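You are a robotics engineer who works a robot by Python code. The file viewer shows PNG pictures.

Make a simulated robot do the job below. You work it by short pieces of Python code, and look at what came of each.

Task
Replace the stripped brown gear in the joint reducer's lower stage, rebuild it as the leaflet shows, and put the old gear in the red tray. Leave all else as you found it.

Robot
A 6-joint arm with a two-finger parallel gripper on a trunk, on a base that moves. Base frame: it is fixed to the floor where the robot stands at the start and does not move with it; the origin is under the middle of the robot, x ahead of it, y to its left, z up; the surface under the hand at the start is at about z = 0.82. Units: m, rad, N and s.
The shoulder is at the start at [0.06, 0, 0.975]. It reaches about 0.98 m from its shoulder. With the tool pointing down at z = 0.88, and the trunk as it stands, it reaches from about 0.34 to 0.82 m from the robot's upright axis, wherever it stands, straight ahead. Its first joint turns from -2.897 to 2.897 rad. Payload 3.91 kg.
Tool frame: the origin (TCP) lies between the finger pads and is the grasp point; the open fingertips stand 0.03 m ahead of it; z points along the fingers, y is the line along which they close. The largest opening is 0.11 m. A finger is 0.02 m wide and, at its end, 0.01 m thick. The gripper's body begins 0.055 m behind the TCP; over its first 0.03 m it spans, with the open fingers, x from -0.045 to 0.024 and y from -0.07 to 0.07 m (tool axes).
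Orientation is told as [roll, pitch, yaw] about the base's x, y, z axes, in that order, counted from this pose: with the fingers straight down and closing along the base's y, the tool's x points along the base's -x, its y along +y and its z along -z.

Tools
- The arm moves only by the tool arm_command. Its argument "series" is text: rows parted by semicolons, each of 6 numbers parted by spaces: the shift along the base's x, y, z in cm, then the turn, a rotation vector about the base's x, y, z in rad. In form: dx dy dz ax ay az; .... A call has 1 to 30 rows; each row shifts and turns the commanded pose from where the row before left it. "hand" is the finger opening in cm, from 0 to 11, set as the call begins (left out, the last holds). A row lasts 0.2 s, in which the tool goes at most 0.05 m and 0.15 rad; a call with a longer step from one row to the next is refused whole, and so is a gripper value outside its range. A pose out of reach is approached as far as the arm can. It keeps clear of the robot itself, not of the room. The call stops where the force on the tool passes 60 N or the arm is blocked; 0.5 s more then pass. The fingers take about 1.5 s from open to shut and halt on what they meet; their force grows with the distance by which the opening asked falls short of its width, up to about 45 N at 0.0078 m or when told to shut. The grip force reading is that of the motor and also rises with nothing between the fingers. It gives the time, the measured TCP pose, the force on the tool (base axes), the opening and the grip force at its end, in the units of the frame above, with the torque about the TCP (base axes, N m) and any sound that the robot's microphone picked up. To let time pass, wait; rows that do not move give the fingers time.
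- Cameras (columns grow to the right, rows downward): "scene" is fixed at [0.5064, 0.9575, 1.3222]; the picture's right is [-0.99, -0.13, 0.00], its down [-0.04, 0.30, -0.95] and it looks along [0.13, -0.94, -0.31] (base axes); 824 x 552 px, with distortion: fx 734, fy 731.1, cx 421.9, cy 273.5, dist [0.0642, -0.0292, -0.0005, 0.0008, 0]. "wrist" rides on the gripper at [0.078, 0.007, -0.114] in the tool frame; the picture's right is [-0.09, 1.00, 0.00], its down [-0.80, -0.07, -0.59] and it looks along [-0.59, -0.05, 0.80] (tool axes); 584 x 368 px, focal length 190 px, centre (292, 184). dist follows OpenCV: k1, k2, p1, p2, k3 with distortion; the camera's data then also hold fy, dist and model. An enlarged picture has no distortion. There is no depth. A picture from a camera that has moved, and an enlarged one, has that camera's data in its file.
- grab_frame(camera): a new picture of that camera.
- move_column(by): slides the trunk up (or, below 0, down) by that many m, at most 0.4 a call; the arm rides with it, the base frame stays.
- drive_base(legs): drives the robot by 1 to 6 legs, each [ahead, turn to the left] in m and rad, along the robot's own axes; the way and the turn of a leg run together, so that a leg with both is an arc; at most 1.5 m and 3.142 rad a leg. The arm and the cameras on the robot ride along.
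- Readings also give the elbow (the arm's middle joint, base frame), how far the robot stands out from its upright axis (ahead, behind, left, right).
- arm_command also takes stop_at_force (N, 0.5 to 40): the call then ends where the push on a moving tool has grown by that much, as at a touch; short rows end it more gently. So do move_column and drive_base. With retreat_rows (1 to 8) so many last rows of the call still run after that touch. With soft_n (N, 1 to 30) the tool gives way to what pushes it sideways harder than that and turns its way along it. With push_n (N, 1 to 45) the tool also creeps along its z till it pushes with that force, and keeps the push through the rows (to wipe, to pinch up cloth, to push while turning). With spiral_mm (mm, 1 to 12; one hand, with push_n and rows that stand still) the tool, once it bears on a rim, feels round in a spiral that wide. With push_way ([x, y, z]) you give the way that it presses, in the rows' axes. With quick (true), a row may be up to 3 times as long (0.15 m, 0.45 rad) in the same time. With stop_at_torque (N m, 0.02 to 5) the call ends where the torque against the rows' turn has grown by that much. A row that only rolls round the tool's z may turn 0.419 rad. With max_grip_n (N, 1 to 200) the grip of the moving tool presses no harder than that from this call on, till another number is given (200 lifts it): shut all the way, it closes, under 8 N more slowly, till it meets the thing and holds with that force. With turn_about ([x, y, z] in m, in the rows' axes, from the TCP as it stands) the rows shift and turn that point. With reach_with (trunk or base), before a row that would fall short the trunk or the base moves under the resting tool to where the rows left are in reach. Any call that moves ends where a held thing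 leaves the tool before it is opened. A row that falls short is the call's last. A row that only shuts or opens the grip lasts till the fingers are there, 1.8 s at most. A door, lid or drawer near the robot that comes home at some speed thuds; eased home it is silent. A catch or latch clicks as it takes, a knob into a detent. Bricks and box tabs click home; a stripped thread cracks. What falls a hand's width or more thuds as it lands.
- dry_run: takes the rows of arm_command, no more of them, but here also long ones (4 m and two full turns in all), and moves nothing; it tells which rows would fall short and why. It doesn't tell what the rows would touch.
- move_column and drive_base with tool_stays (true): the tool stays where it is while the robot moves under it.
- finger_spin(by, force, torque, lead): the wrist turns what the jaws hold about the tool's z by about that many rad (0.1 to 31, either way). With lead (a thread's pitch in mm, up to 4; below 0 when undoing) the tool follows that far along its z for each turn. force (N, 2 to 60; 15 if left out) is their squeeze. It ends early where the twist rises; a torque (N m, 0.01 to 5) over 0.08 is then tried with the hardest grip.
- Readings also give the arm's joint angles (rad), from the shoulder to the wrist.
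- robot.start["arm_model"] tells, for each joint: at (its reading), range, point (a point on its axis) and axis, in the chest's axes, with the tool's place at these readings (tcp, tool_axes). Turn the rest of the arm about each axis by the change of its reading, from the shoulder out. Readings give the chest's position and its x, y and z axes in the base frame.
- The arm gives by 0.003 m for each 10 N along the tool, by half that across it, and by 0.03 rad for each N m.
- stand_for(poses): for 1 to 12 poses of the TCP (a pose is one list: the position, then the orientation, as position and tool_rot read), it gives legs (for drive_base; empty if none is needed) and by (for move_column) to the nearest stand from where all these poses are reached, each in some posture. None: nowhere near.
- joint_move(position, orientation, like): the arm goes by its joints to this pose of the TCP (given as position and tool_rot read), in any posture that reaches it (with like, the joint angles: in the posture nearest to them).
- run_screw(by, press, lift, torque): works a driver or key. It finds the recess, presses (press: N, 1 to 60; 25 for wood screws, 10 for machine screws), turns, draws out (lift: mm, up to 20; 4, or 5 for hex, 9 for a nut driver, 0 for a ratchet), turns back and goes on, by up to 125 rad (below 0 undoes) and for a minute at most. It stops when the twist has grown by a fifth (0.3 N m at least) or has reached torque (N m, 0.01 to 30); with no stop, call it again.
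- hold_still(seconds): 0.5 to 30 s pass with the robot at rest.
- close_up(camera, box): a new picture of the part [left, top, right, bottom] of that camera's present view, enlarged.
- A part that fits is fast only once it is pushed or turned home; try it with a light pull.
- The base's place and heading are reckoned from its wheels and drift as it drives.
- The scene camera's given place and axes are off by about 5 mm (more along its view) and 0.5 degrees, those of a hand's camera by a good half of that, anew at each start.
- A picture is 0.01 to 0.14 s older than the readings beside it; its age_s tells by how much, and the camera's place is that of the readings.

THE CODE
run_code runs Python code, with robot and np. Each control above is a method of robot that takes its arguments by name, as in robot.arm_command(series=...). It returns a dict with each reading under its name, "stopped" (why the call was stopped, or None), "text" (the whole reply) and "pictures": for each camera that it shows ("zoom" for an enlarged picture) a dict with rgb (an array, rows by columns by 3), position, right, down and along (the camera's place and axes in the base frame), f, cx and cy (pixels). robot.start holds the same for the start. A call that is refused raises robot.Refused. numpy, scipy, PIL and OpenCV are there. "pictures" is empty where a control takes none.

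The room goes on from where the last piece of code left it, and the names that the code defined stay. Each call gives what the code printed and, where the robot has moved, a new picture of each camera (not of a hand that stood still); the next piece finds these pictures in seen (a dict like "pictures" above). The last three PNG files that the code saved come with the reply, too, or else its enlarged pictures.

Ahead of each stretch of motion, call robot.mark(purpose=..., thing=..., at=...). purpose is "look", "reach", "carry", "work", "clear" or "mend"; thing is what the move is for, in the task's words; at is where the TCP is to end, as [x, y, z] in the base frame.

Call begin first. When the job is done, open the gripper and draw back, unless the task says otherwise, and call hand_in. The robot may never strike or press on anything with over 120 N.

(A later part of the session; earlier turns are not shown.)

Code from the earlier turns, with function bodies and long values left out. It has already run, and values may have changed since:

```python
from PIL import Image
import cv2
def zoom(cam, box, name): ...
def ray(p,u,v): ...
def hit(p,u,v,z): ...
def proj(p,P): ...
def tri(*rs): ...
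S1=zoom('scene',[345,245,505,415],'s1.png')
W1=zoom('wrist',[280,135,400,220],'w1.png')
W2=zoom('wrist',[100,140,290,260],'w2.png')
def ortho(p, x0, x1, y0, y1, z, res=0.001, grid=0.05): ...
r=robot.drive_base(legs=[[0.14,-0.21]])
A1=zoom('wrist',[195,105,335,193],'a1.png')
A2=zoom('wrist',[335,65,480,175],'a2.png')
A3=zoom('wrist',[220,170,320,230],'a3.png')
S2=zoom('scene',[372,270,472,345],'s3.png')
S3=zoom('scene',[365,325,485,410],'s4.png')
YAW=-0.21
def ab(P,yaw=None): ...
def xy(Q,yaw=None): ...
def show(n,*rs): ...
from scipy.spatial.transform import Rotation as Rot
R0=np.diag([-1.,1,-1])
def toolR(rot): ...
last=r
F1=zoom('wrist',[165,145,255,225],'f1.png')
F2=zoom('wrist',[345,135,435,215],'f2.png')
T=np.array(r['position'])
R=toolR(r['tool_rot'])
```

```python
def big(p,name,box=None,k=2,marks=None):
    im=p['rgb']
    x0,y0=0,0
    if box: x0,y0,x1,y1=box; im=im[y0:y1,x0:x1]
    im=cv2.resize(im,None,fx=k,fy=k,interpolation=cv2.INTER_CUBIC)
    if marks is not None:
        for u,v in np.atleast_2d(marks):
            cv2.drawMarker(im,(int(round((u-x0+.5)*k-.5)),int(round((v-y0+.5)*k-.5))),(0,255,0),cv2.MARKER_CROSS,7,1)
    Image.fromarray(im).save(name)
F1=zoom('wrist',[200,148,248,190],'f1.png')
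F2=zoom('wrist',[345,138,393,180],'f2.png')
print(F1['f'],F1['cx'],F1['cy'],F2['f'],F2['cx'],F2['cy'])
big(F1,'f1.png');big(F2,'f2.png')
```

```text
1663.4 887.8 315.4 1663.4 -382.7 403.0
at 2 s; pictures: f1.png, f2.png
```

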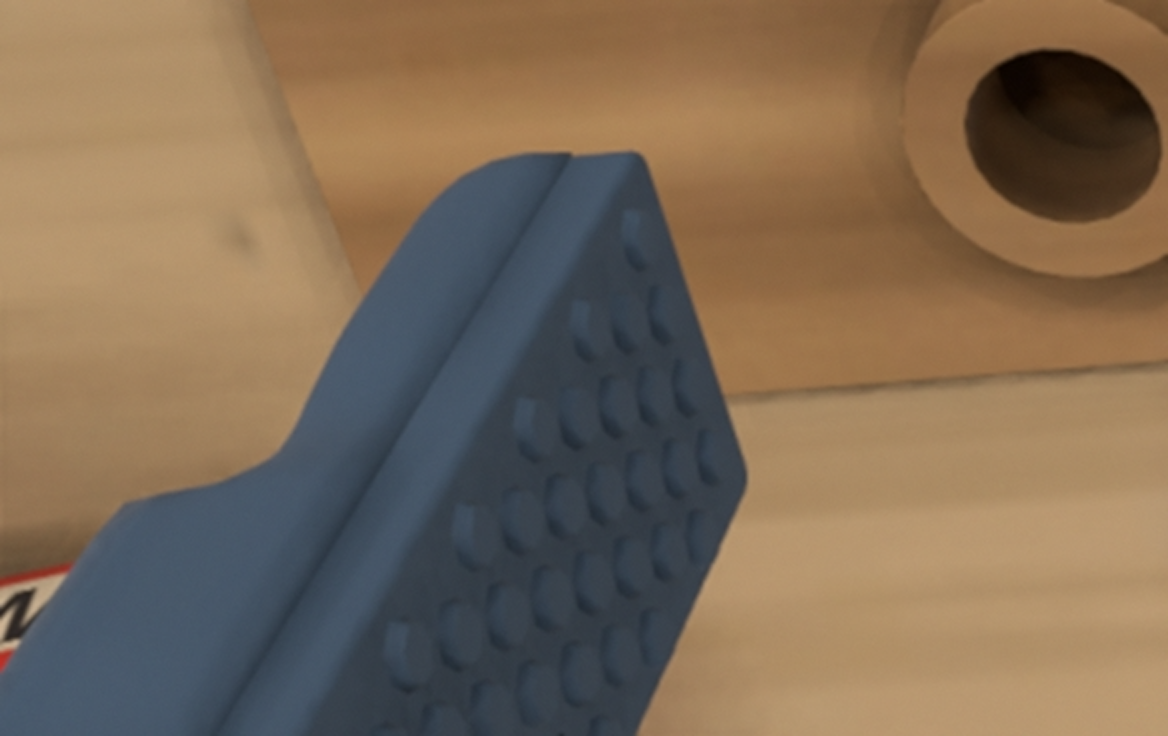

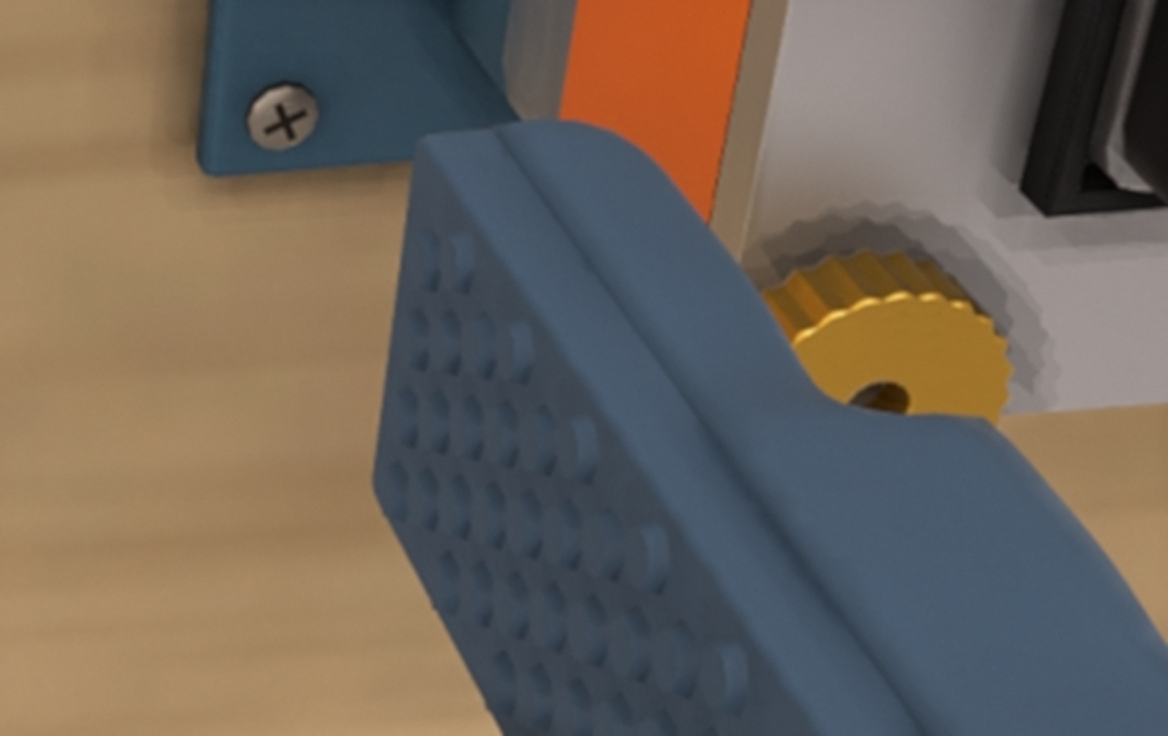

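```python
from scipy.optimize import least_squares
def unb(u,v,k=2,x0=0,y0=0): return ((u+.5)/k-.5+x0,(v+.5)/k-.5+y0)
Rc_nom=np.c_[[-0.0889,0.996,0.0],[-0.8017,-0.0714,-0.5935],[-0.5911,-0.0530,0.8048]]  # camera axes in tool frame
U,_,Vt=np.linalg.svd(Rc_nom);Rc_nom=U@Vt
tc_nom=np.array([0.078,0.007,-0.114])
fobs=[(F1,unb(641,151),(1,-1)),(F1,unb(749,480),(-1,-1)),(F2,unb(416,136),(1,1)),(F2,unb(372,488),(-1,1))]
def fres(t,dR,w,g=0.055):
    out=[]
    Rc=Rc_nom@Rot.from_rotvec(dR).as_matrix()
    for F,(u,v),(sx,sy) in fobs:
        q=Rc.T@(np.array([sx*w,sy*g,0.03])-t)
        out+= [F['f']*q[0]/q[2]+F['cx']-u,F['f']*q[1]/q[2]+F['cy']-v]
    return np.array(out)
s=least_squares(lambda x:fres(x[:3],np.zeros(3),x[3]),np.r_[tc_nom,0.01]);print(s.x,s.fun)
s=least_squares(lambda x:np.r_[fres(x[:3],x[4:],x[3]),x[4:]/0.005],np.r_[tc_nom,0.01,0,0,0]);print(s.x,s.fun)
```

```text
[ 0.0808  0.0063 -0.1128  0.0095] [ 0.0529 -0.6681 -0.1927 -1.04    0.6409  0.6888 -0.5562  0.9565]
[ 0.0807  0.0064 -0.1128  0.0095  0.0008 -0.0006  0.0014] [ 0.0199  0.2342 -0.0189 -0.2377  0.4074 -0.1706 -0.4394  0.1705  0.1554 -0.129   0.2764]
at 2 s; pictures: none, as the robot has not moved
```

```python
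CAL=dict(t=np.array([0.0807,0.0064,-0.1128]),dR=np.array([0.0008,-0.0006,0.0014]))
def toolpose(p):
    Rc=np.c_[p['right'],p['down'],p['along']];U,_,Vt=np.linalg.svd(Rc);Rc=U@Vt
    R=Rc@Rc_nom.T
    return np.array(p['position'])-R@tc_nom,R
def cor(p,cal=None):
    cal=cal or CAL
    T,R=toolpose(p)
    Rc=R@Rc_nom@Rot.from_rotvec(cal['dR']).as_matrix()
    q=dict(p);q.update(position=T+R@cal['t'],right=Rc[:,0],down=Rc[:,1],along=Rc[:,2]);return q
LOG=[]
def rep(r,quiet=False):
    global last
    last=r
    p=r.get('pictures',{}).get('wrist')
    P=np.array(r['position'])
    s='t %.1f ab %s rot %s F %s M %s gap %.4f gf %.1f'%(r['time_s'],ab(P),np.array(r['tool_rot']),np.array(r['ft_force']),np.array(r['wrist_torque']),r['finger_gap'],r['finger_force'])
    if p is not None:
        T,R=toolpose(p); s+=' | cam-ab %s'%ab(T); LOG.append((P,np.array(r['tool_rot']),T,R))
    if r.get('stopped'): s+=' STOP: '+str(r['stopped'])
    known=('time_s','position','tool_rot','ft_force','wrist_torque','finger_gap','finger_force','joint angles','elbow','trunk travel','robot x','stands out','chest')
    ex=[l for l in r['text'].split('\n') if l and not l.startswith(known)]
    if ex: s+=' // '+' ; '.join(ex)
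    if not quiet: print(s)
    return r
def here():
    p=robot.grab_frame(camera='wrist')['pictures']['wrist']
    T,R=toolpose(p)
    return ab(T),Rot.from_matrix(R@R0.T).as_euler('xyz')
def mkrows(pts,v=0.04,w=0.13,blend=0.02,acc=0.016):
    # pts: rows of (a,b,z,yaw); returns per-row steps along a corner-rounded path
    pts=np.array(pts,float)
    path=[pts[0]]
    for i in range(1,len(pts)-1):
        d0=np.linalg.norm(pts[i,:3]-pts[i-1,:3]);d1=np.linalg.norm(pts[i+1,:3]-pts[i,:3])
        f0=min(blend/max(d0,1e-9),0.5);f1=min(blend/max(d1,1e-9),0.5)
        A=pts[i]+(pts[i-1]-pts[i])*f0;B=pts[i]+(pts[i+1]-pts[i])*f1
        for t in np.linspace(0,1,9): path.append((1-t)**2*A+2*t*(1-t)*pts[i]+t*t*B)
    path.append(pts[-1]);path=np.array(path)
    d=np.diff(path,axis=0)
    seg=np.maximum(np.linalg.norm(d[:,:3],axis=1),np.abs(d[:,3])*v/w)+1e-9
    s=np.r_[0,np.cumsum(seg)];L=s[-1]
    for n in range(1,200):
        k=np.arange(n);prof=np.minimum(v,acc*np.minimum(k+1,n-k))
        if prof.sum()>=L-1e-7: break
    ss=np.r_[0,np.cumsum(prof)]/prof.sum()*L
    Q=np.c_[[np.interp(ss,s,path[:,j]) for j in range(4)]].T
    return np.diff(Q,axis=0)
def ser(steps,tilt=None):
    out=[]
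    for st in steps:
        d=xy(st[:3])*100
        t=(np.array(tilt)/len(steps)) if tilt is not None else (0,0)
        out.append('%.4f %.4f %.4f %.5f %.5f %.5f'%(d[0],d[1],d[2],t[0],t[1],st[3]))
    return '; '.join(out)
def go(*wps,hand=None,v=0.04,w=0.13,blend=0.02,acc=0.016,still=0,level=False,**kw):
    P,e=here()
    pts=[np.r_[P,e[2]]]
    for q in wps:
        q=list(q)+[None]*(4-len(q))
        pts.append(np.array([pts[-1][j] if q[j] is None else q[j] for j in range(4)]))
    st=mkrows(pts,v,w,blend,acc)
    s=ser(st,(-e[0],-e[1]) if level else None)+'; 0 0 0 0 0 0'*still
    if hand is not None: kw['hand']=hand*100
    return rep(robot.arm_command(series=s,**kw))
def rel(da=0,db=0,dz=0,dyaw=0,hand=None,v=0.04,w=0.13,acc=0.016,still=0,**kw):
    st=mkrows([[0,0,0,0],[da,db,dz,dyaw]],v,w,0,acc)
    s=ser(st)+'; 0 0 0 0 0 0'*still
    if hand is not None: kw['hand']=hand*100
    return rep(robot.arm_command(series=s,**kw))
def mark(purpose,thing,q): robot.mark(purpose=purpose,thing=thing,at=[float(x) for x in xy(np.array(q[:3],float))])
def wz(box,name=None,k=2):
    p=robot.close_up(camera='wrist',box=[float(x) for x in box])['pictures']['zoom']
    if name: big(p,name,k=k)
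    return p
def sz(box,name=None):
    p=robot.close_up(camera='scene',box=[float(x) for x in box])['pictures']['zoom']
    if name: Image.fromarray(p['rgb']).save(name)
    return p
show('nut FL w',ray(cor(W1),388,263),ray(cor(A2),447,145))
show('nut FR w',ray(cor(W1),214,245),ray(cor(A2),256,161))
print(here())
tgt=(0.639,0.070,1.03,YAW)
print(mkrows([np.r_[here()[0],-0.208],(0.62,0.03,1.07,YAW),tgt],blend=0.05))
mark('reach','motor',tgt)
r=go((0.62,0.03,1.07,YAW),tgt,hand=0.064,blend=0.05)
```

```text
nut FL w [ 0.61   -0.0206  0.9366] [0.6009 0.107  0.9366] [0.0001, 0.0001]
nut FR w [ 0.5938 -0.0956  0.9359] [0.6007 0.0303 0.9359] [0.0, 0.0]
(array([ 0.5909, -0.1154,  1.0966]), array([-0.0005,  0.    , -0.208 ]))
[[ 0.003   0.0149 -0.0027 -0.0002]
 [ 0.006   0.0297 -0.0054 -0.0004]
 [ 0.0074  0.0372 -0.0068 -0.0005]
 [ 0.0077  0.0369 -0.0077 -0.0005]
 [ 0.0096  0.0343 -0.0143 -0.0003]
 [ 0.0095  0.022  -0.0193 -0.    ]
 [ 0.0049  0.0103 -0.0103  0.    ]]
t 3.7 ab [0.6375 0.0712 1.0301] rot [-0.005  0.002 -0.209] F [-0.2 -0.3  1. ] M [ 0.01 -0.01  0.  ] gap 0.0643 gf 0.0 // joints allow a turn about the tool's z of: [2.793, -2.967]
at 4 s; pictures: scene, wrist
```

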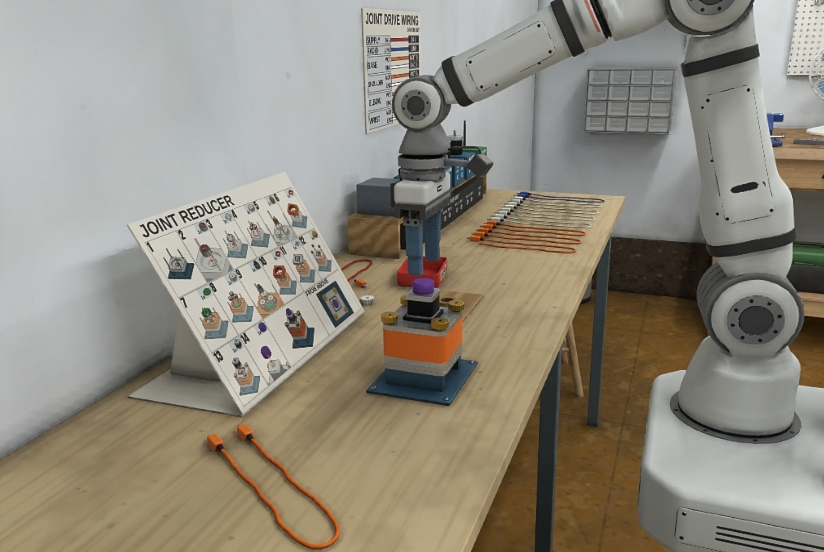

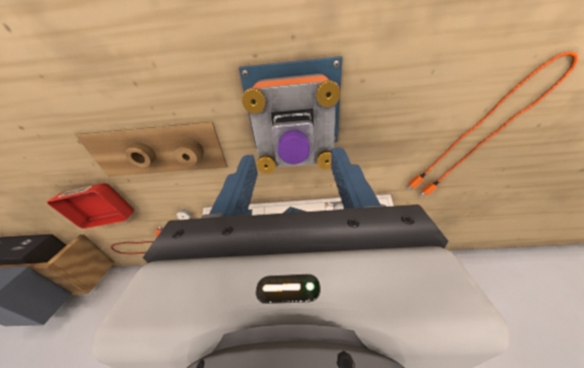

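```python
print(here())
B1=wz([225,50,360,185],'b1.png')
B2=wz([100,120,230,190],'b2.png')
B3=wz([235,75,345,120],'b3.png')
```

```text
(array([0.6371, 0.0709, 1.0301]), array([-0.0036,  0.0014, -0.21  ]))
at 4 s; pictures: b1.png, b2.png, b3.png
```

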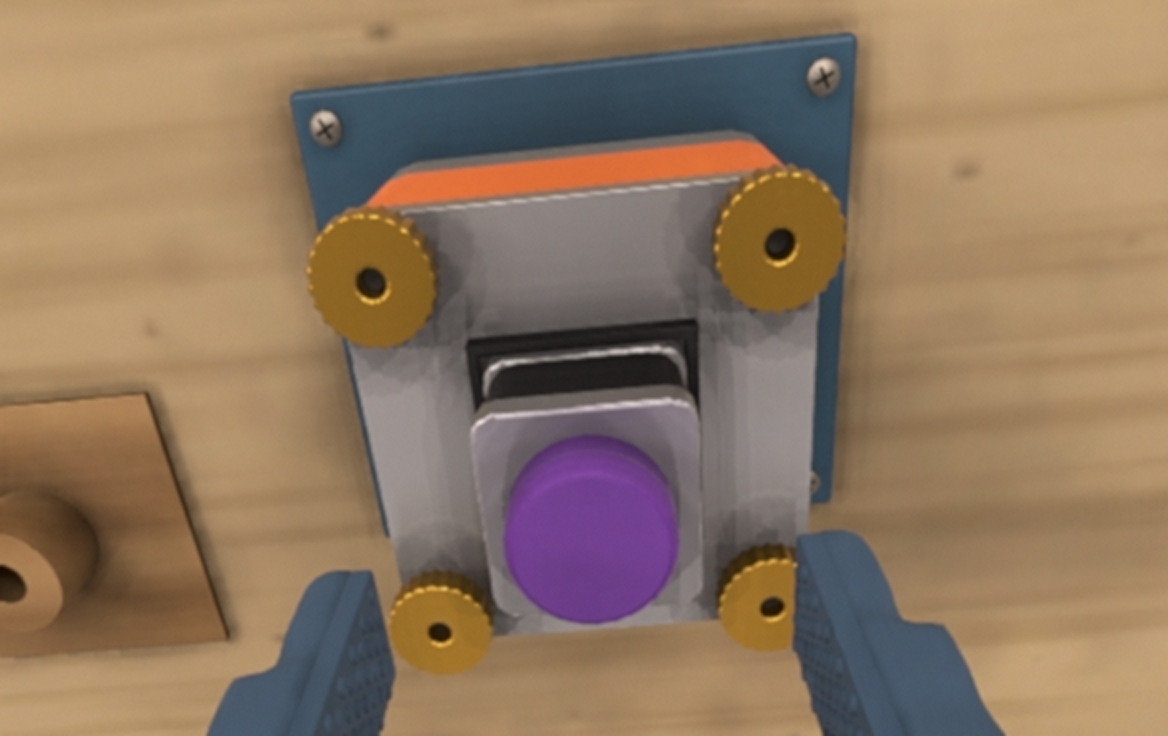

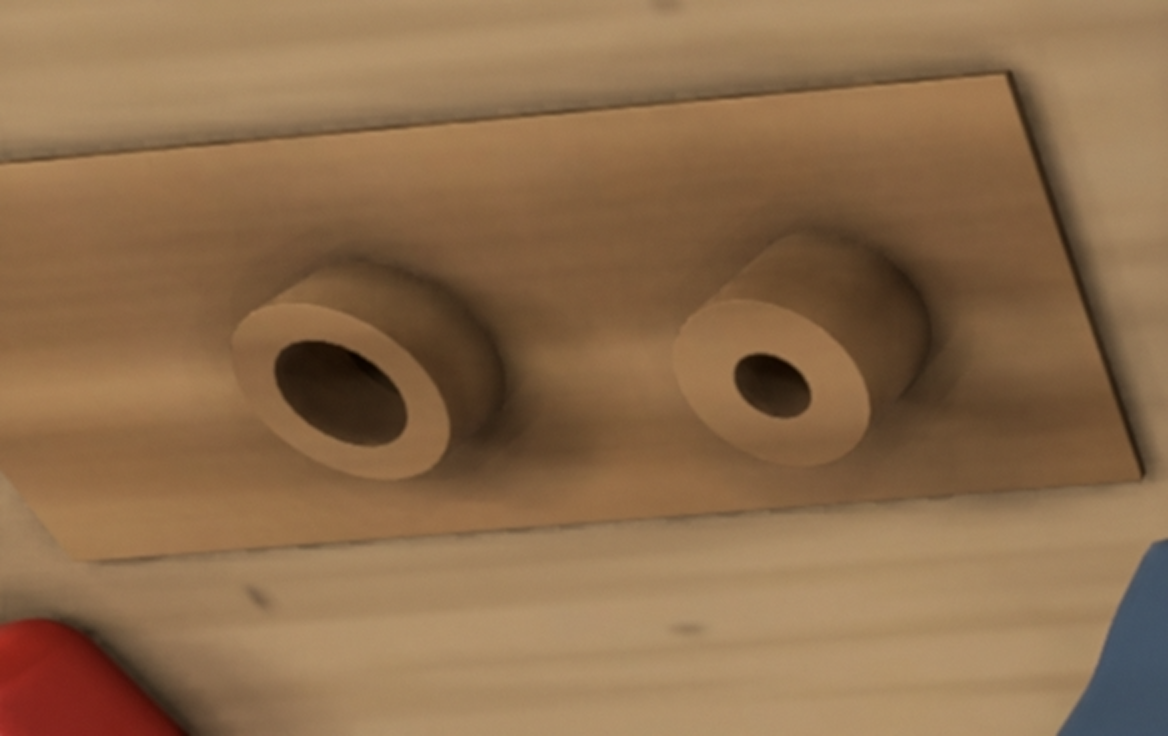

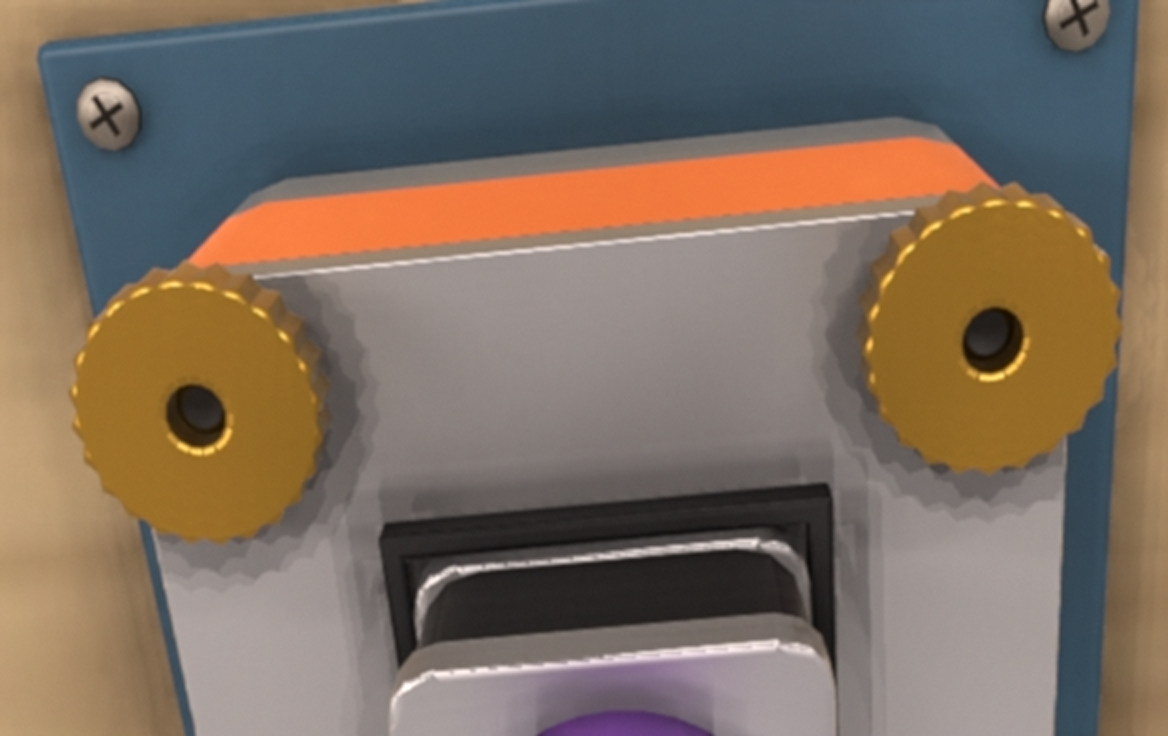

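```python
OBS=[]  # (picture, group, name, u, v)
def ob(p,g,k=1,**pts):
    for n,(u,v) in pts.items():
        if k!=1: u,v=unb(u,v,k)
        OBS.append((p,g,n,u,v))
ob(W1,'w0',nFL=(388,263),nFR=(214,245),sFR=(144,87),sBR=(113,252))
ob(W2,'w0',post1=(456,170))
ob(A2,'w',nFL=(447,145),nFR=(256,161),sFR=(125,76),sFL=(375,52),sBR=(105,266))
ob(F2,'w',2,sBR=(284,121))
ob(A1,'w',post1=(418,208),post2=(236,211))
ob(A3,'w',gear=(276,225))
ob(B1,'w',2,nFR=(372,285),nFL=(780,246),nBR=(440,634),nBL=(772,608),sFR=(325,128),sFL=(824,76))
ob(B3,'w',2,nFR=(198,418),nFL=(993,343),sFR=(106,116),sFL=(1078,16))
ob(B2,'w',2,post1=(772,385),post2=(342,392))
ob(S2,'s',nFL=(541,370),nFR=(659,239),nBL=(173,325),post2=(594,217),gear=(12,203))
ob(S3,'s',sFR=(708,233),sFL=(543,470),sBL=(80,397))
def scor(p,x):
    Rc=np.c_[p['right'],p['down'],p['along']];U,_,Vt=np.linalg.svd(Rc);Rc=U@Vt@Rot.from_rotvec(x[3:6]).as_matrix()
    q=dict(p);q.update(position=p['position']+x[:3],right=Rc[:,0],down=Rc[:,1],along=Rc[:,2]);return q
def w0cor(p,x):
    Rz=Rot.from_rotvec([0,0,x[2]]).as_matrix();q=dict(p)
    q.update(position=Rz@p['position']+[x[0],x[1],0],right=Rz@p['right'],down=Rz@p['down'],along=Rz@p['along']);return q
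PT={}
def bundle(verbose=True):
    global SC
    from collections import Counter
    names=[n for n,c in Counter(o[2] for o in OBS).items() if c>=2]
    obs=[o for o in OBS if o[2] in names]
    P0=[]
    for n in names:
        P0.append(PT[n] if n in PT else tri(*[ray(cor(o[0]) if o[1]!='s' else o[0],o[3],o[4]) for o in obs if o[2]==n])[0])
    poses=sorted({tuple(o[0]['position']) for o in obs if o[1]!='s'})
    def res(x,split=False):
        cal=dict(t=x[:3],dR=x[3:6]);out=[]
        Pn=x[16:16+3*len(names)].reshape(-1,3);dp=x[16+3*len(names):].reshape(-1,3)
        for p,g,n,u,v in obs:
            if g=='s': q=scor(p,x[7:13])
            else:
                q=cor(p,cal); q['position']=q['position']+dp[poses.index(tuple(p['position']))]
                if g=='w0': q=w0cor(q,x[13:16])
            out+=list((proj(q,Pn[names.index(n)])-[u,v])/0.8)
        if split: return np.array(out).reshape(-1,2)
        return np.r_[out,fres(x[:3],x[3:6],x[6])/1.0,x[3:6]/0.005,x[7:10]/0.007,x[10:13]/0.01,x[13:16]/0.004,dp.ravel()/0.0003]
    s=least_squares(res,np.r_[CAL['t'],CAL['dR'],0.0095,np.zeros(9),np.ravel(P0),np.zeros(3*len(poses))],x_scale=0.001)
    x=s.x;CAL.update(t=x[:3],dR=x[3:6]);SC=x[7:13]
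    for i,n in enumerate(names): PT[n]=x[16+3*i:19+3*i]
    if verbose:
        print('cal',x[:7],'scene',SC,'w0',x[13:16],'rms',np.sqrt(np.mean(res(x,True)**2)),'max',np.abs(res(x,True)).max())
        print('dp mm',x[16+3*len(names):].reshape(-1,3)*1000)
        for n in names: print(n,ab(PT[n]))
bundle()
for n,(u,v) in dict(nFR=(372,285),nFL=(780,246),nBR=(440,634),nBL=(772,608)).items(): print(n,ab(hit(cor(B1),*unb(u,v),PT['nFL'][2])))
```

```text
cal [ 0.0798  0.0066 -0.1133  0.0069 -0.0024  0.0006  0.0095] scene [-0.0013  0.0045 -0.0035  0.0007 -0.0014  0.0053] w0 [-0.0016 -0.0005  0.0038] rms 0.4573009802475546 max 1.2894428445608952
dp mm [[-0.0088 -0.0029 -0.023 ]
 [-0.1107  0.0453 -0.1387]
 [ 0.1219 -0.0505  0.1681]]
nFL [0.6015 0.1105 0.9313]
nFR [0.6012 0.0322 0.9316]
sFR [0.5834 0.0047 0.8242]
sBR [0.6971 0.0053 0.8224]
post1 [ 0.6942 -0.1194  0.8532]
sFL [0.5837 0.1374 0.8238]
post2 [ 0.6935 -0.2135  0.8419]
gear [ 0.8577 -0.2082  0.8288]
nBL [0.6797 0.1102 0.931 ]
nFR [0.6011 0.0321 0.9313]
nFL [0.6012 0.1104 0.9313]
nBR [0.6794 0.0319 0.9313]
nBL [0.6792 0.1102 0.9313]
at 4 s; pictures: none, as the robot has not moved
```

```python
C=np.array([0.6403,0.0712])
mark('reach','motor',(*C,0.968))
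r=go((*C,0.968,YAW),level=True,v=0.025)
print(here())
B4=wz([215,60,370,210],'b1.png')
S4=sz([372,255,472,345],'s1.png')
```

```text
t 5.0 ab [0.6404 0.0715 0.9663] rot [-0.003  0.002 -0.209] F [ 0.5 -0.3  0. ] M [-0.01 -0.01 -0.01] gap 0.0643 gf 0.0 // joints allow a turn about the tool's z of: [2.793, -2.967]
(array([0.6418, 0.0712, 0.9692]), array([-0.0016,  0.0005, -0.2098]))
at 5 s; pictures: scene, wrist, b1.png, s1.png
```

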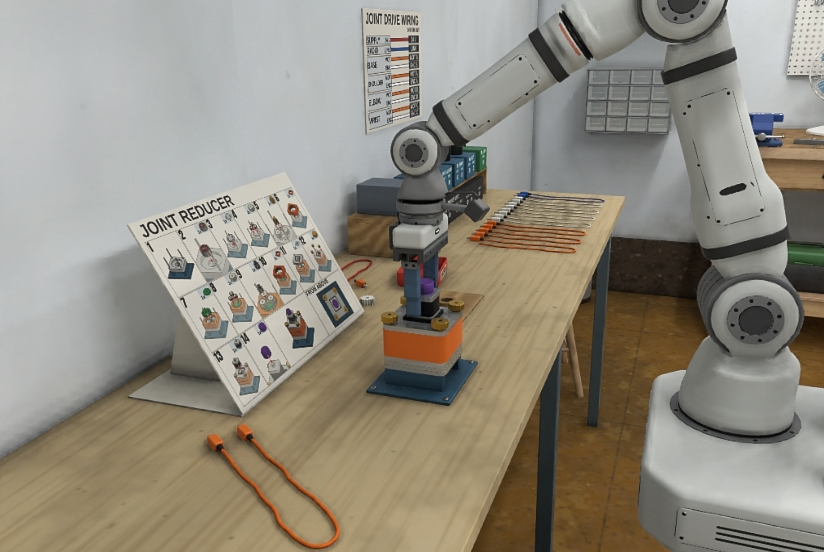

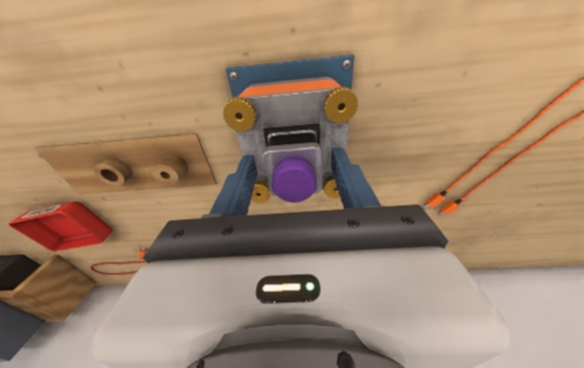

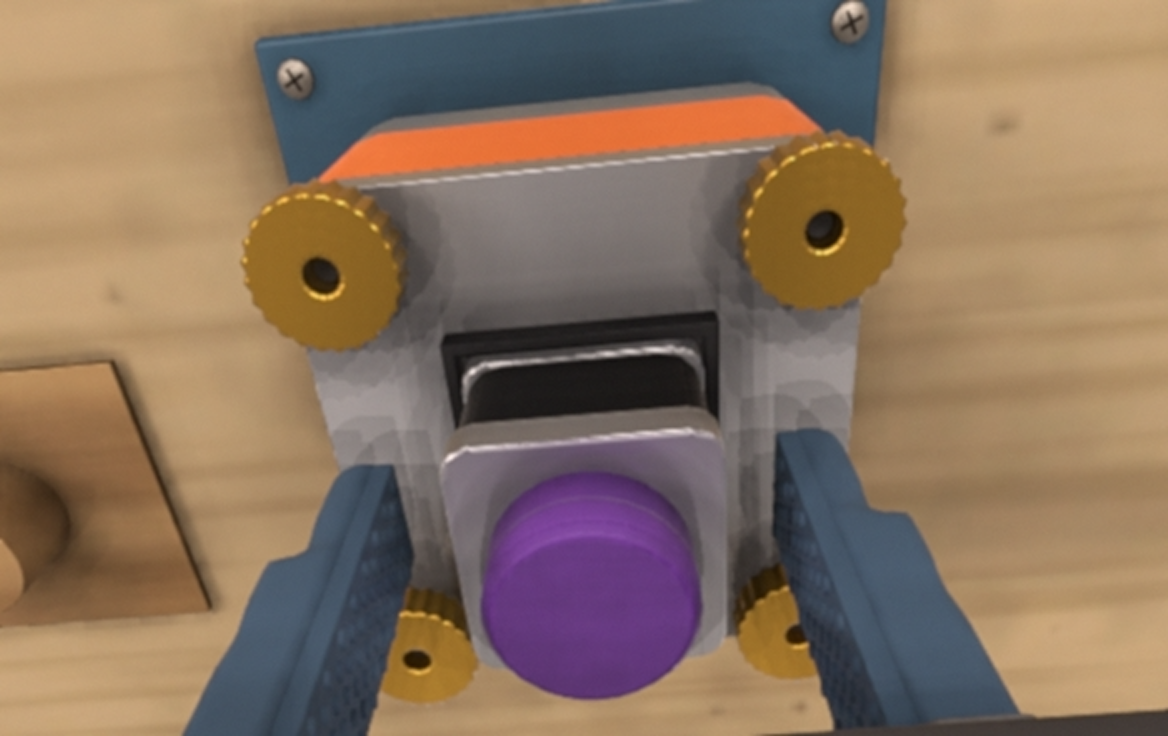

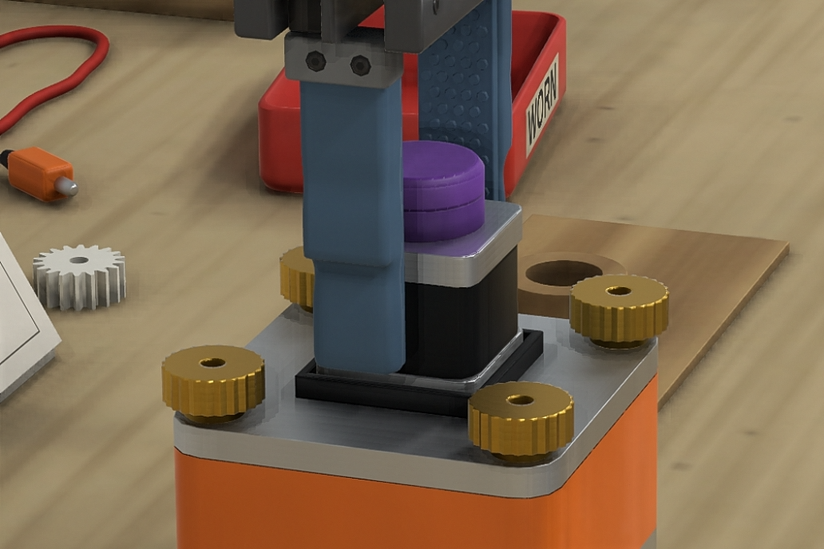

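```python
g=robot.grab_frame(camera='wrist');print(g['text'],g.keys())
print(last['text'])
ob(B4,'w',2,nFR=(323,277),nFL=(824,232),nBR=(417,661),sFR=(295,78),sFL=(850,21))
for n,(u,v) in dict(nFR=(323,277),nFL=(824,232),nBR=(417,661),sFR=(295,78),sFL=(850,21)).items():
    if n in PT: print(n,proj(cor(B4),PT[n]),unb(u,v))
bundle()
h=robot.hold_still(seconds=0.5);rep(h);print(here())
```

```text
taken dict_keys(['stopped', 'text', 'taken', 'pictures'])
time_s: 5.0
position: [0.6412, -0.0636, 0.9663]
tool_rot: [-0.003, 0.002, -0.209]
ft_force: [0.5, -0.3, 0.0]
wrist_torque: [-0.01, -0.01, -0.01]
finger_gap: 0.0643
finger_force: 0.0
joint angles: [-0.108, 0.213, 0.0, 1.981, -0.003, 0.949, 0.11]
elbow: [0.3205, -0.0308, 1.3586]
joints allow a turn about the tool's z of: [2.793, -2.967]
trunk travel left (down, up): [-0.4, 0.21]
robot x, y, heading: [0.1388, -0.0072, -0.209]
stands out: [0.55, 0.26, 0.263, 0.263]
chest position: [0.1416, -0.0064, 0.9757]
chest axes: [[0.9781, -0.2084, 0.0], [0.2084, 0.9781, 0.0], [0.0, 0.0, 1.0]]
nFR [159.6317 134.1295] (161.25, 138.25)
nFL [408.9883 111.4456] (411.75, 115.75)
sFR [145.8835  37.1982] (147.25, 38.75)
sFL [422.9239   8.6211] (424.75, 10.25)
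cal [ 0.0804  0.0063 -0.113   0.0027 -0.0004  0.0013  0.0095] scene [-0.0032  0.0042 -0.0021  0.     -0.0035  0.009 ] w0 [-0.0017 -0.0008  0.0038] rms 0.4941582028136907 max 1.2922887356545232
dp mm [[-0.0098 -0.0042 -0.056 ]
 [-0.0379  0.0907 -0.1204]
 [ 0.4394  0.0817  0.4361]
 [-0.3858 -0.1758 -0.2558]]
nFL [0.602  0.1107 0.9318]
nFR [0.6018 0.0324 0.932 ]
sFR [0.5844 0.0051 0.8244]
sBR [0.6981 0.0058 0.823 ]
post1 [ 0.6952 -0.1189  0.8534]
sFL [0.5847 0.1378 0.8242]
post2 [ 0.6947 -0.2131  0.842 ]
gear [ 0.8591 -0.2077  0.8295]
nBR [0.6779 0.033  0.9356]
nBL [0.6802 0.1105 0.9317]
t 5.5 ab [0.6404 0.0716 0.9664] rot [-0.003  0.002 -0.209] F [0.  0.1 0.8] M [-0.02  0.01 -0.01] gap 0.0643 gf 0.0 // mean force: [-0.01, 0.28, -0.37]
(array([0.6419, 0.0713, 0.9694]), array([-0.0015,  0.0003, -0.2097]))
at 6 s; pictures: scene, wrist
```

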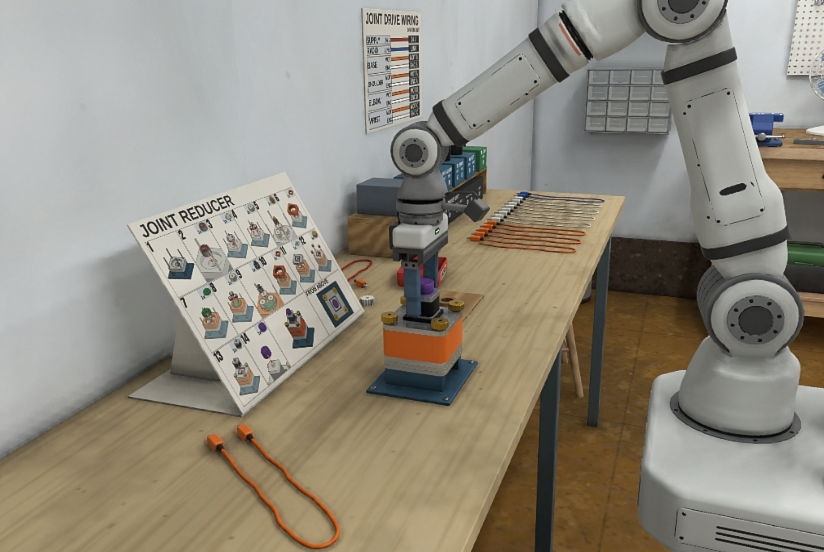

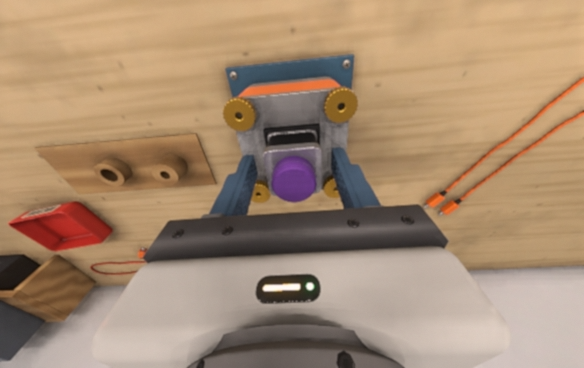

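```python
AM=robot.start['arm_model']
CH=np.array([0.1417,-0.0064,0.9756]);CHY=-0.2099
def fk(q,ch=None):
    M=np.eye(4)
    for i in range(7):
        ax=np.array(AM['axis'][i],float)
        if np.linalg.norm(ax)<.5: continue
        Ri=Rot.from_rotvec(ax/np.linalg.norm(ax)*(q[i]-AM['at'][i])).as_matrix();p=np.array(AM['point'][i])
        Mi=np.eye(4);Mi[:3,:3]=Ri;Mi[:3,3]=p-Ri@p;M=M@Mi
    P=M[:3,:3]@np.array(AM['tcp'])+M[:3,3];R=M[:3,:3]@R0
    Rz=Rot.from_rotvec([0,0,CHY]).as_matrix()
    return ab(Rz@P+(CH if ch is None else ch)),Rot.from_matrix(Rz@R@R0.T).as_euler('xyz')
print(fk([0.34,0.028,0.0,1.841,0.0,1.274,-0.34]),ab([0.5529,-0.2353,1.096]))
print(fk(last['joint angles']),last['joint angles'],last['chest position'])
def pnp(p,pts,prior_rot=0.001,prior_t=0.002):
    # tool pose from known points; returns corrected picture
    q0=cor(p);T0,Rt=toolpose(p)
    def mk(x):
        dR=Rot.from_rotvec(x[3:]).as_matrix();q=dict(q0)
        q.update(position=T0+x[:3]+dR@(q0['position']-T0),right=dR@q0['right'],down=dR@q0['down'],along=dR@q0['along']);return q
    f=lambda x:np.r_[np.concatenate([(proj(mk(x),P)-uv)/0.6 for P,uv in pts]),x[3:]/prior_rot,x[:3]/prior_t]
    s=least_squares(f,np.zeros(6),x_scale=0.001)
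    return mk(s.x),ab(T0+s.x[:3]),Rot.from_matrix(Rot.from_rotvec(s.x[3:]).as_matrix()@Rt@R0.T).as_euler('xyz'),s.fun
for p in (A2,B1,B4):
    pts=[(PT[o[2]],o[3:]) for o in OBS if o[0] is p and o[2] in PT]
    q,T,e,f=pnp(p,pts);print(T,e,ab(toolpose(p)[0]),f.round(1))
```

```text
(array([ 0.5896, -0.1146,  1.0971]), array([ 0.0004,  0.0012, -0.2099])) [ 0.5898 -0.1149  1.096 ]
(array([0.641 , 0.0707, 0.9686]), array([-0.0026,  0.0009, -0.2102])) [-0.108, 0.213, 0.0, 1.981, -0.003, 0.949, 0.11] [0.1417, -0.0064, 0.9756]
[ 0.591  -0.1151  1.0964] [-0.0004 -0.0006 -0.2078] [ 0.5909 -0.1154  1.0966] [-0.3 -0.9 -0.3 -0.2 -0.1 -0.1  0.3  0.6  0.6  1.1 -0.  -0.6  0.3  0.1  0.1 -0.1]
[0.6376 0.0711 1.0305] [-0.0036  0.001  -0.2103] [0.6371 0.0709 1.0301] [-0.3 -0.5  0.4 -0.  -0.2 -0.4  0.   0.2 -0.1  0.4  0.   0.6 -0.1 -0.4 -0.2  0.3  0.1  0.2]
[0.6414 0.0709 0.9686] [-0.0019 -0.0001 -0.2096] [0.6418 0.0712 0.9692] [ 0.3 -0.6 -0.2 -0.8 -0.   0.7 -0.2  0.6 -0.   0.6 -0.4 -0.6  0.1 -0.2 -0.1 -0.3]
at 6 s; pictures: none, as the robot has not moved
```

```python
def here():
    p=robot.grab_frame(camera='wrist')['pictures']['wrist']
    T,R=toolpose(p);e=Rot.from_matrix(R@R0.T).as_euler('xyz')
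    P2,e2=fk(last['joint angles'],np.array([CH[0],CH[1],CH[2]+ (last['chest position'][2]-CH[2] if abs(last['chest position'][2]-CH[2])>0.0015 else 0)]))
    return 0.4*ab(T)+0.6*P2, 0.5*(e+e2)
def rep(r,quiet=False):
    global last
    last=r
    P=np.array(r['position'])
    H,e=here()
    s='t %.1f at %s e %s (read %s) F(ab) %s M(ab) %s gap %.4f gf %.1f'%(r['time_s'],H,e,ab(P),ab(r['ft_force']).round(1),ab(r['wrist_torque']).round(2),r['finger_gap'],r['finger_force'])
    if r.get('stopped'): s+=' STOP: '+str(r['stopped'])
    known=('time_s','position','tool_rot','ft_force','wrist_torque','finger_gap','finger_force','joint angles','elbow','trunk travel','robot x','stands out','chest','joints allow')
    ex=[l for l in r['text'].split('\n') if l and not l.startswith(known)]
    if ex: s+=' // '+' ; '.join(ex)
    if abs(r['chest position'][2]-CH[2])>0.0015: s+=' CHEST %s'%r['chest position']
    if not quiet: print(s)
    return r
def grip(n,hand=0.0,rows=1):
    return rep(robot.arm_command(series='; '.join(['0 0 0 0 0 0']*rows),hand=hand*100,max_grip_n=n))
REF={}
mark('reach','motor',(*C,0.968))
grip(25)
REF['motor_in']=(here(),last['joint angles'],wz([215,60,370,210]))
mark('carry','motor',(*C,1.025))
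rel(dz=0.02,stop_at_force=15)
if not last['stopped']:
    rel(dz=0.037,still=2)
S5=sz([372,240,472,335],'s1.png')
B5=wz([215,60,370,210],'b1.png')
```

```text
t 7.1 at [0.642  0.0712 0.9689] e [ 0.0066  0.004  -0.21  ] (read [0.6417 0.0713 0.9677]) F(ab) [-0.6  2.7  1.3] M(ab) [0.01 0.02 0.01] gap 0.0416 gf 22.4 // mean force: [0.31, 0.77, 0.34] ; heard: pop
t 8.3 at [0.6413 0.0709 0.9895] e [ 0.0063  0.0033 -0.2095] (read [0.6413 0.0698 0.9897]) F(ab) [-0.2 -1.2 -3. ] M(ab) [ 0.03 -0.03  0.  ] gap 0.0416 gf 22.4
t 9.4 at [0.6404 0.0712 1.0247] e [ 0.0058  0.0037 -0.2111] (read [0.6413 0.0705 1.0238]) F(ab) [-0.5 -0.7 -3.4] M(ab) [0. 0. 0.] gap 0.0416 gf 22.9 // mean force: [-0.11, 0.33, -2.75]
at 9 s; pictures: scene, wrist, s1.png, b1.png
```

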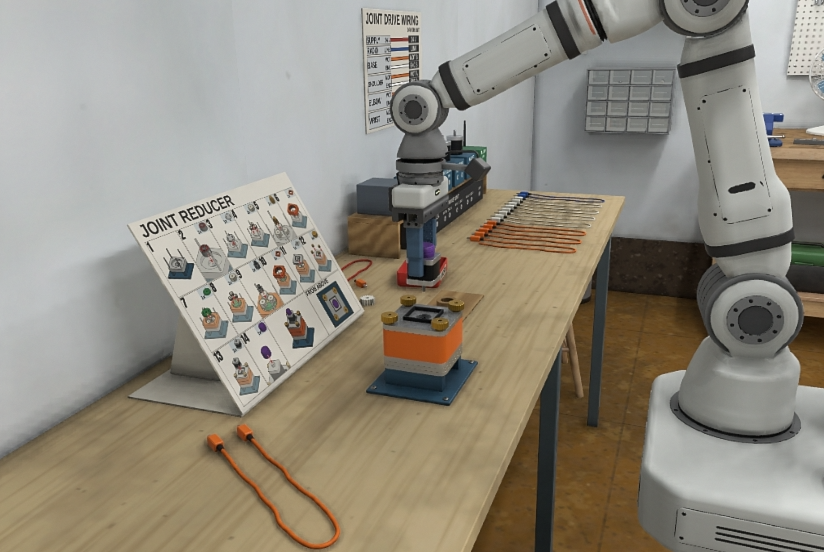

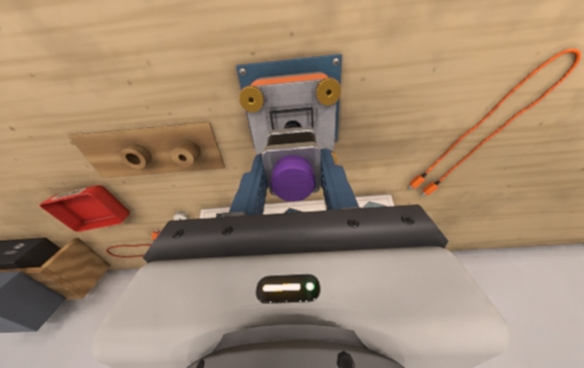

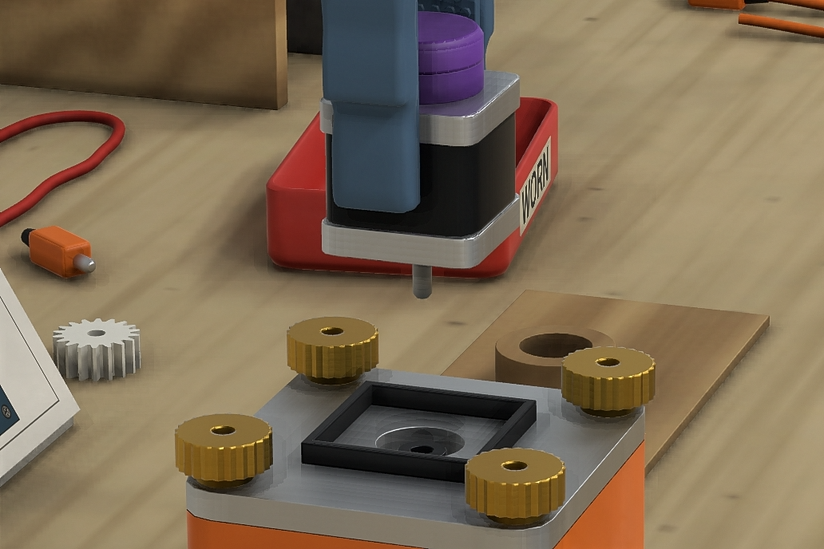

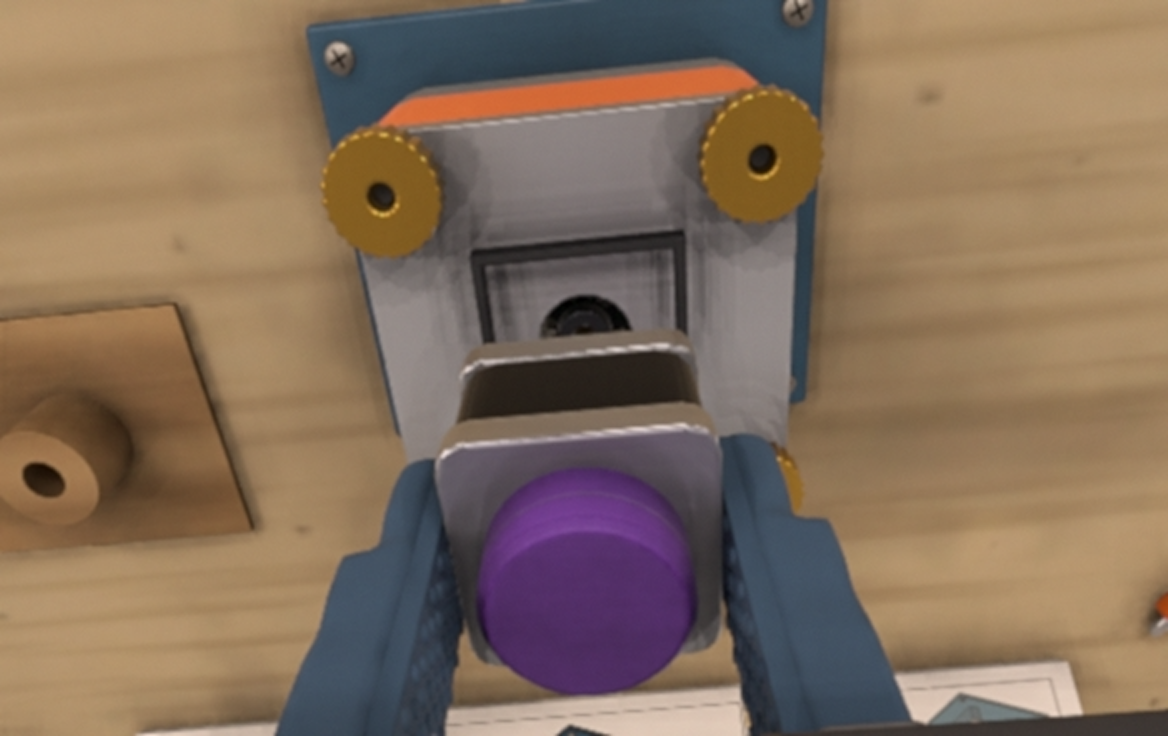

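```python
S6=sz([400,275,445,305],'s1.png')
S7=sz([400,300,445,330],'s2.png')
B6=wz([270,108,315,136],'b1.png')
B7=wz([110,135,215,180])
```

```text
at 9 s; pictures: s1.png, s2.png, b1.png
```

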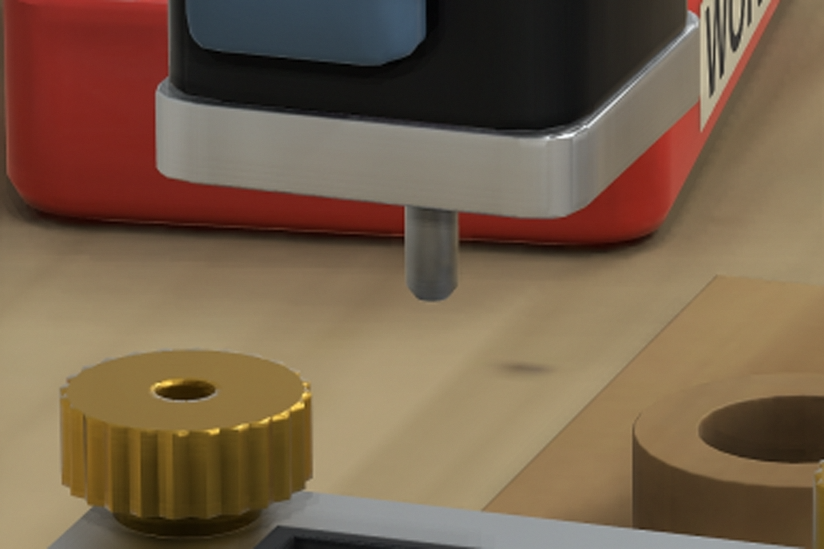

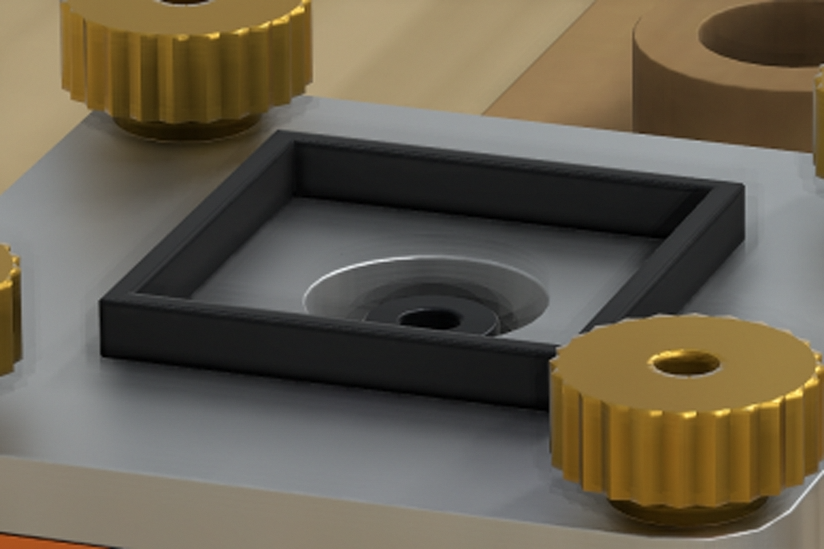

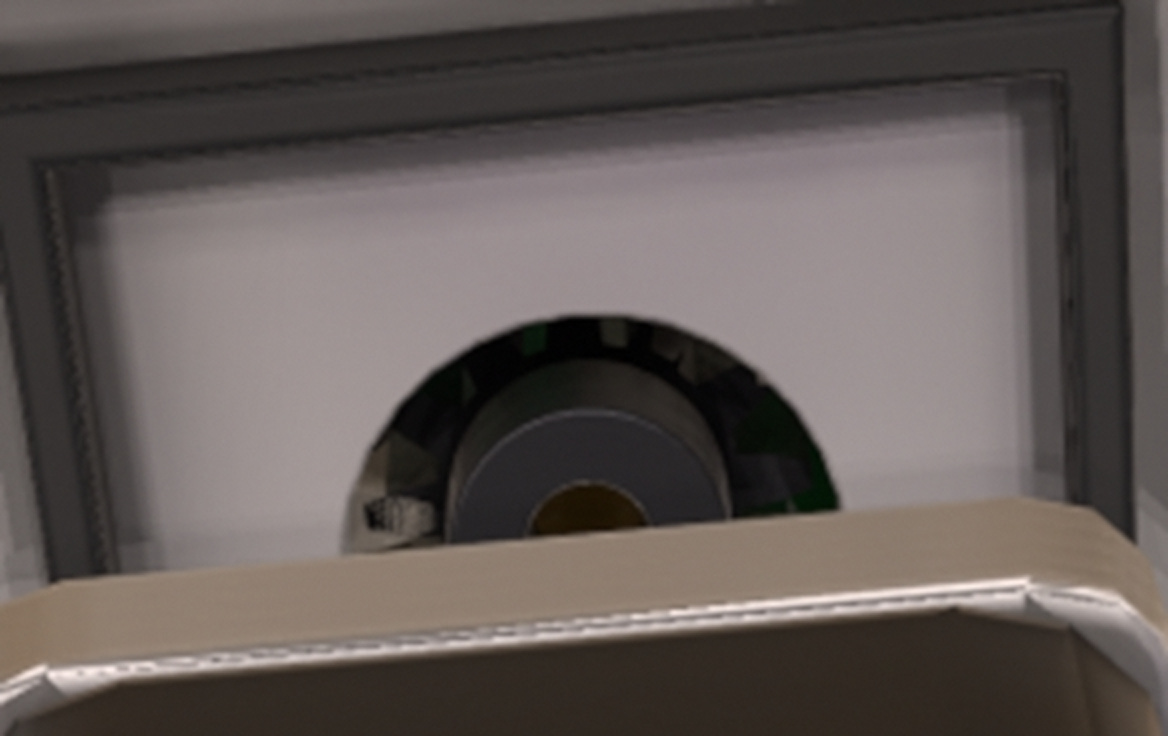

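```python
def onaxis(p,u,v,c):
    o,d=ray(p,u,v);c=xy(c)
    t=((c-o[:2])@d[:2])/(d[:2]@d[:2]);P=o+t*d
    return ab(P)
def sc(p): return scor(p,SC)
print('tip',onaxis(sc(S6),432,296,(0.641,0.0712)))
print('motor bottom edge',onaxis(sc(S6),340,197,(0.641+0.004,0.0712+0.021)))
print('cover hole',onaxis(sc(S7),427,301,(0.641,0.0712)),'sun top',onaxis(sc(S7),431,319,(0.641,0.0712)))
print('rim top',onaxis(sc(S7),101,301,(0.641+0.024,0.0712+0.024)))
for q in [(275,385),(408,400),(233,345),(449,425)]: print(ab(hit(cor(B2),*unb(*q),0.842)))
for q in [(203+10,211),(260,212),(236,192),(236,232)]: print(ab(hit(cor(A1),*q,0.842)))
big(B7,'b1.png')
```

```text
tip [0.6401 0.0709 0.9589]
motor bottom edge [0.6418 0.091  0.9751]
cover hole [0.6409 0.0712 0.9184] sun top [0.6405 0.071  0.9165]
rim top [0.6649 0.0951 0.9243]
[ 0.6911 -0.225   0.842 ]
[ 0.6966 -0.2004  0.842 ]
[ 0.682 -0.228  0.842]
[ 0.7028 -0.1953  0.842 ]
[ 0.694  -0.2252  0.842 ]
[ 0.6967 -0.2011  0.842 ]
[ 0.6843 -0.2111  0.842 ]
[ 0.7072 -0.216   0.842 ]
at 9 s; pictures: b1.png
```

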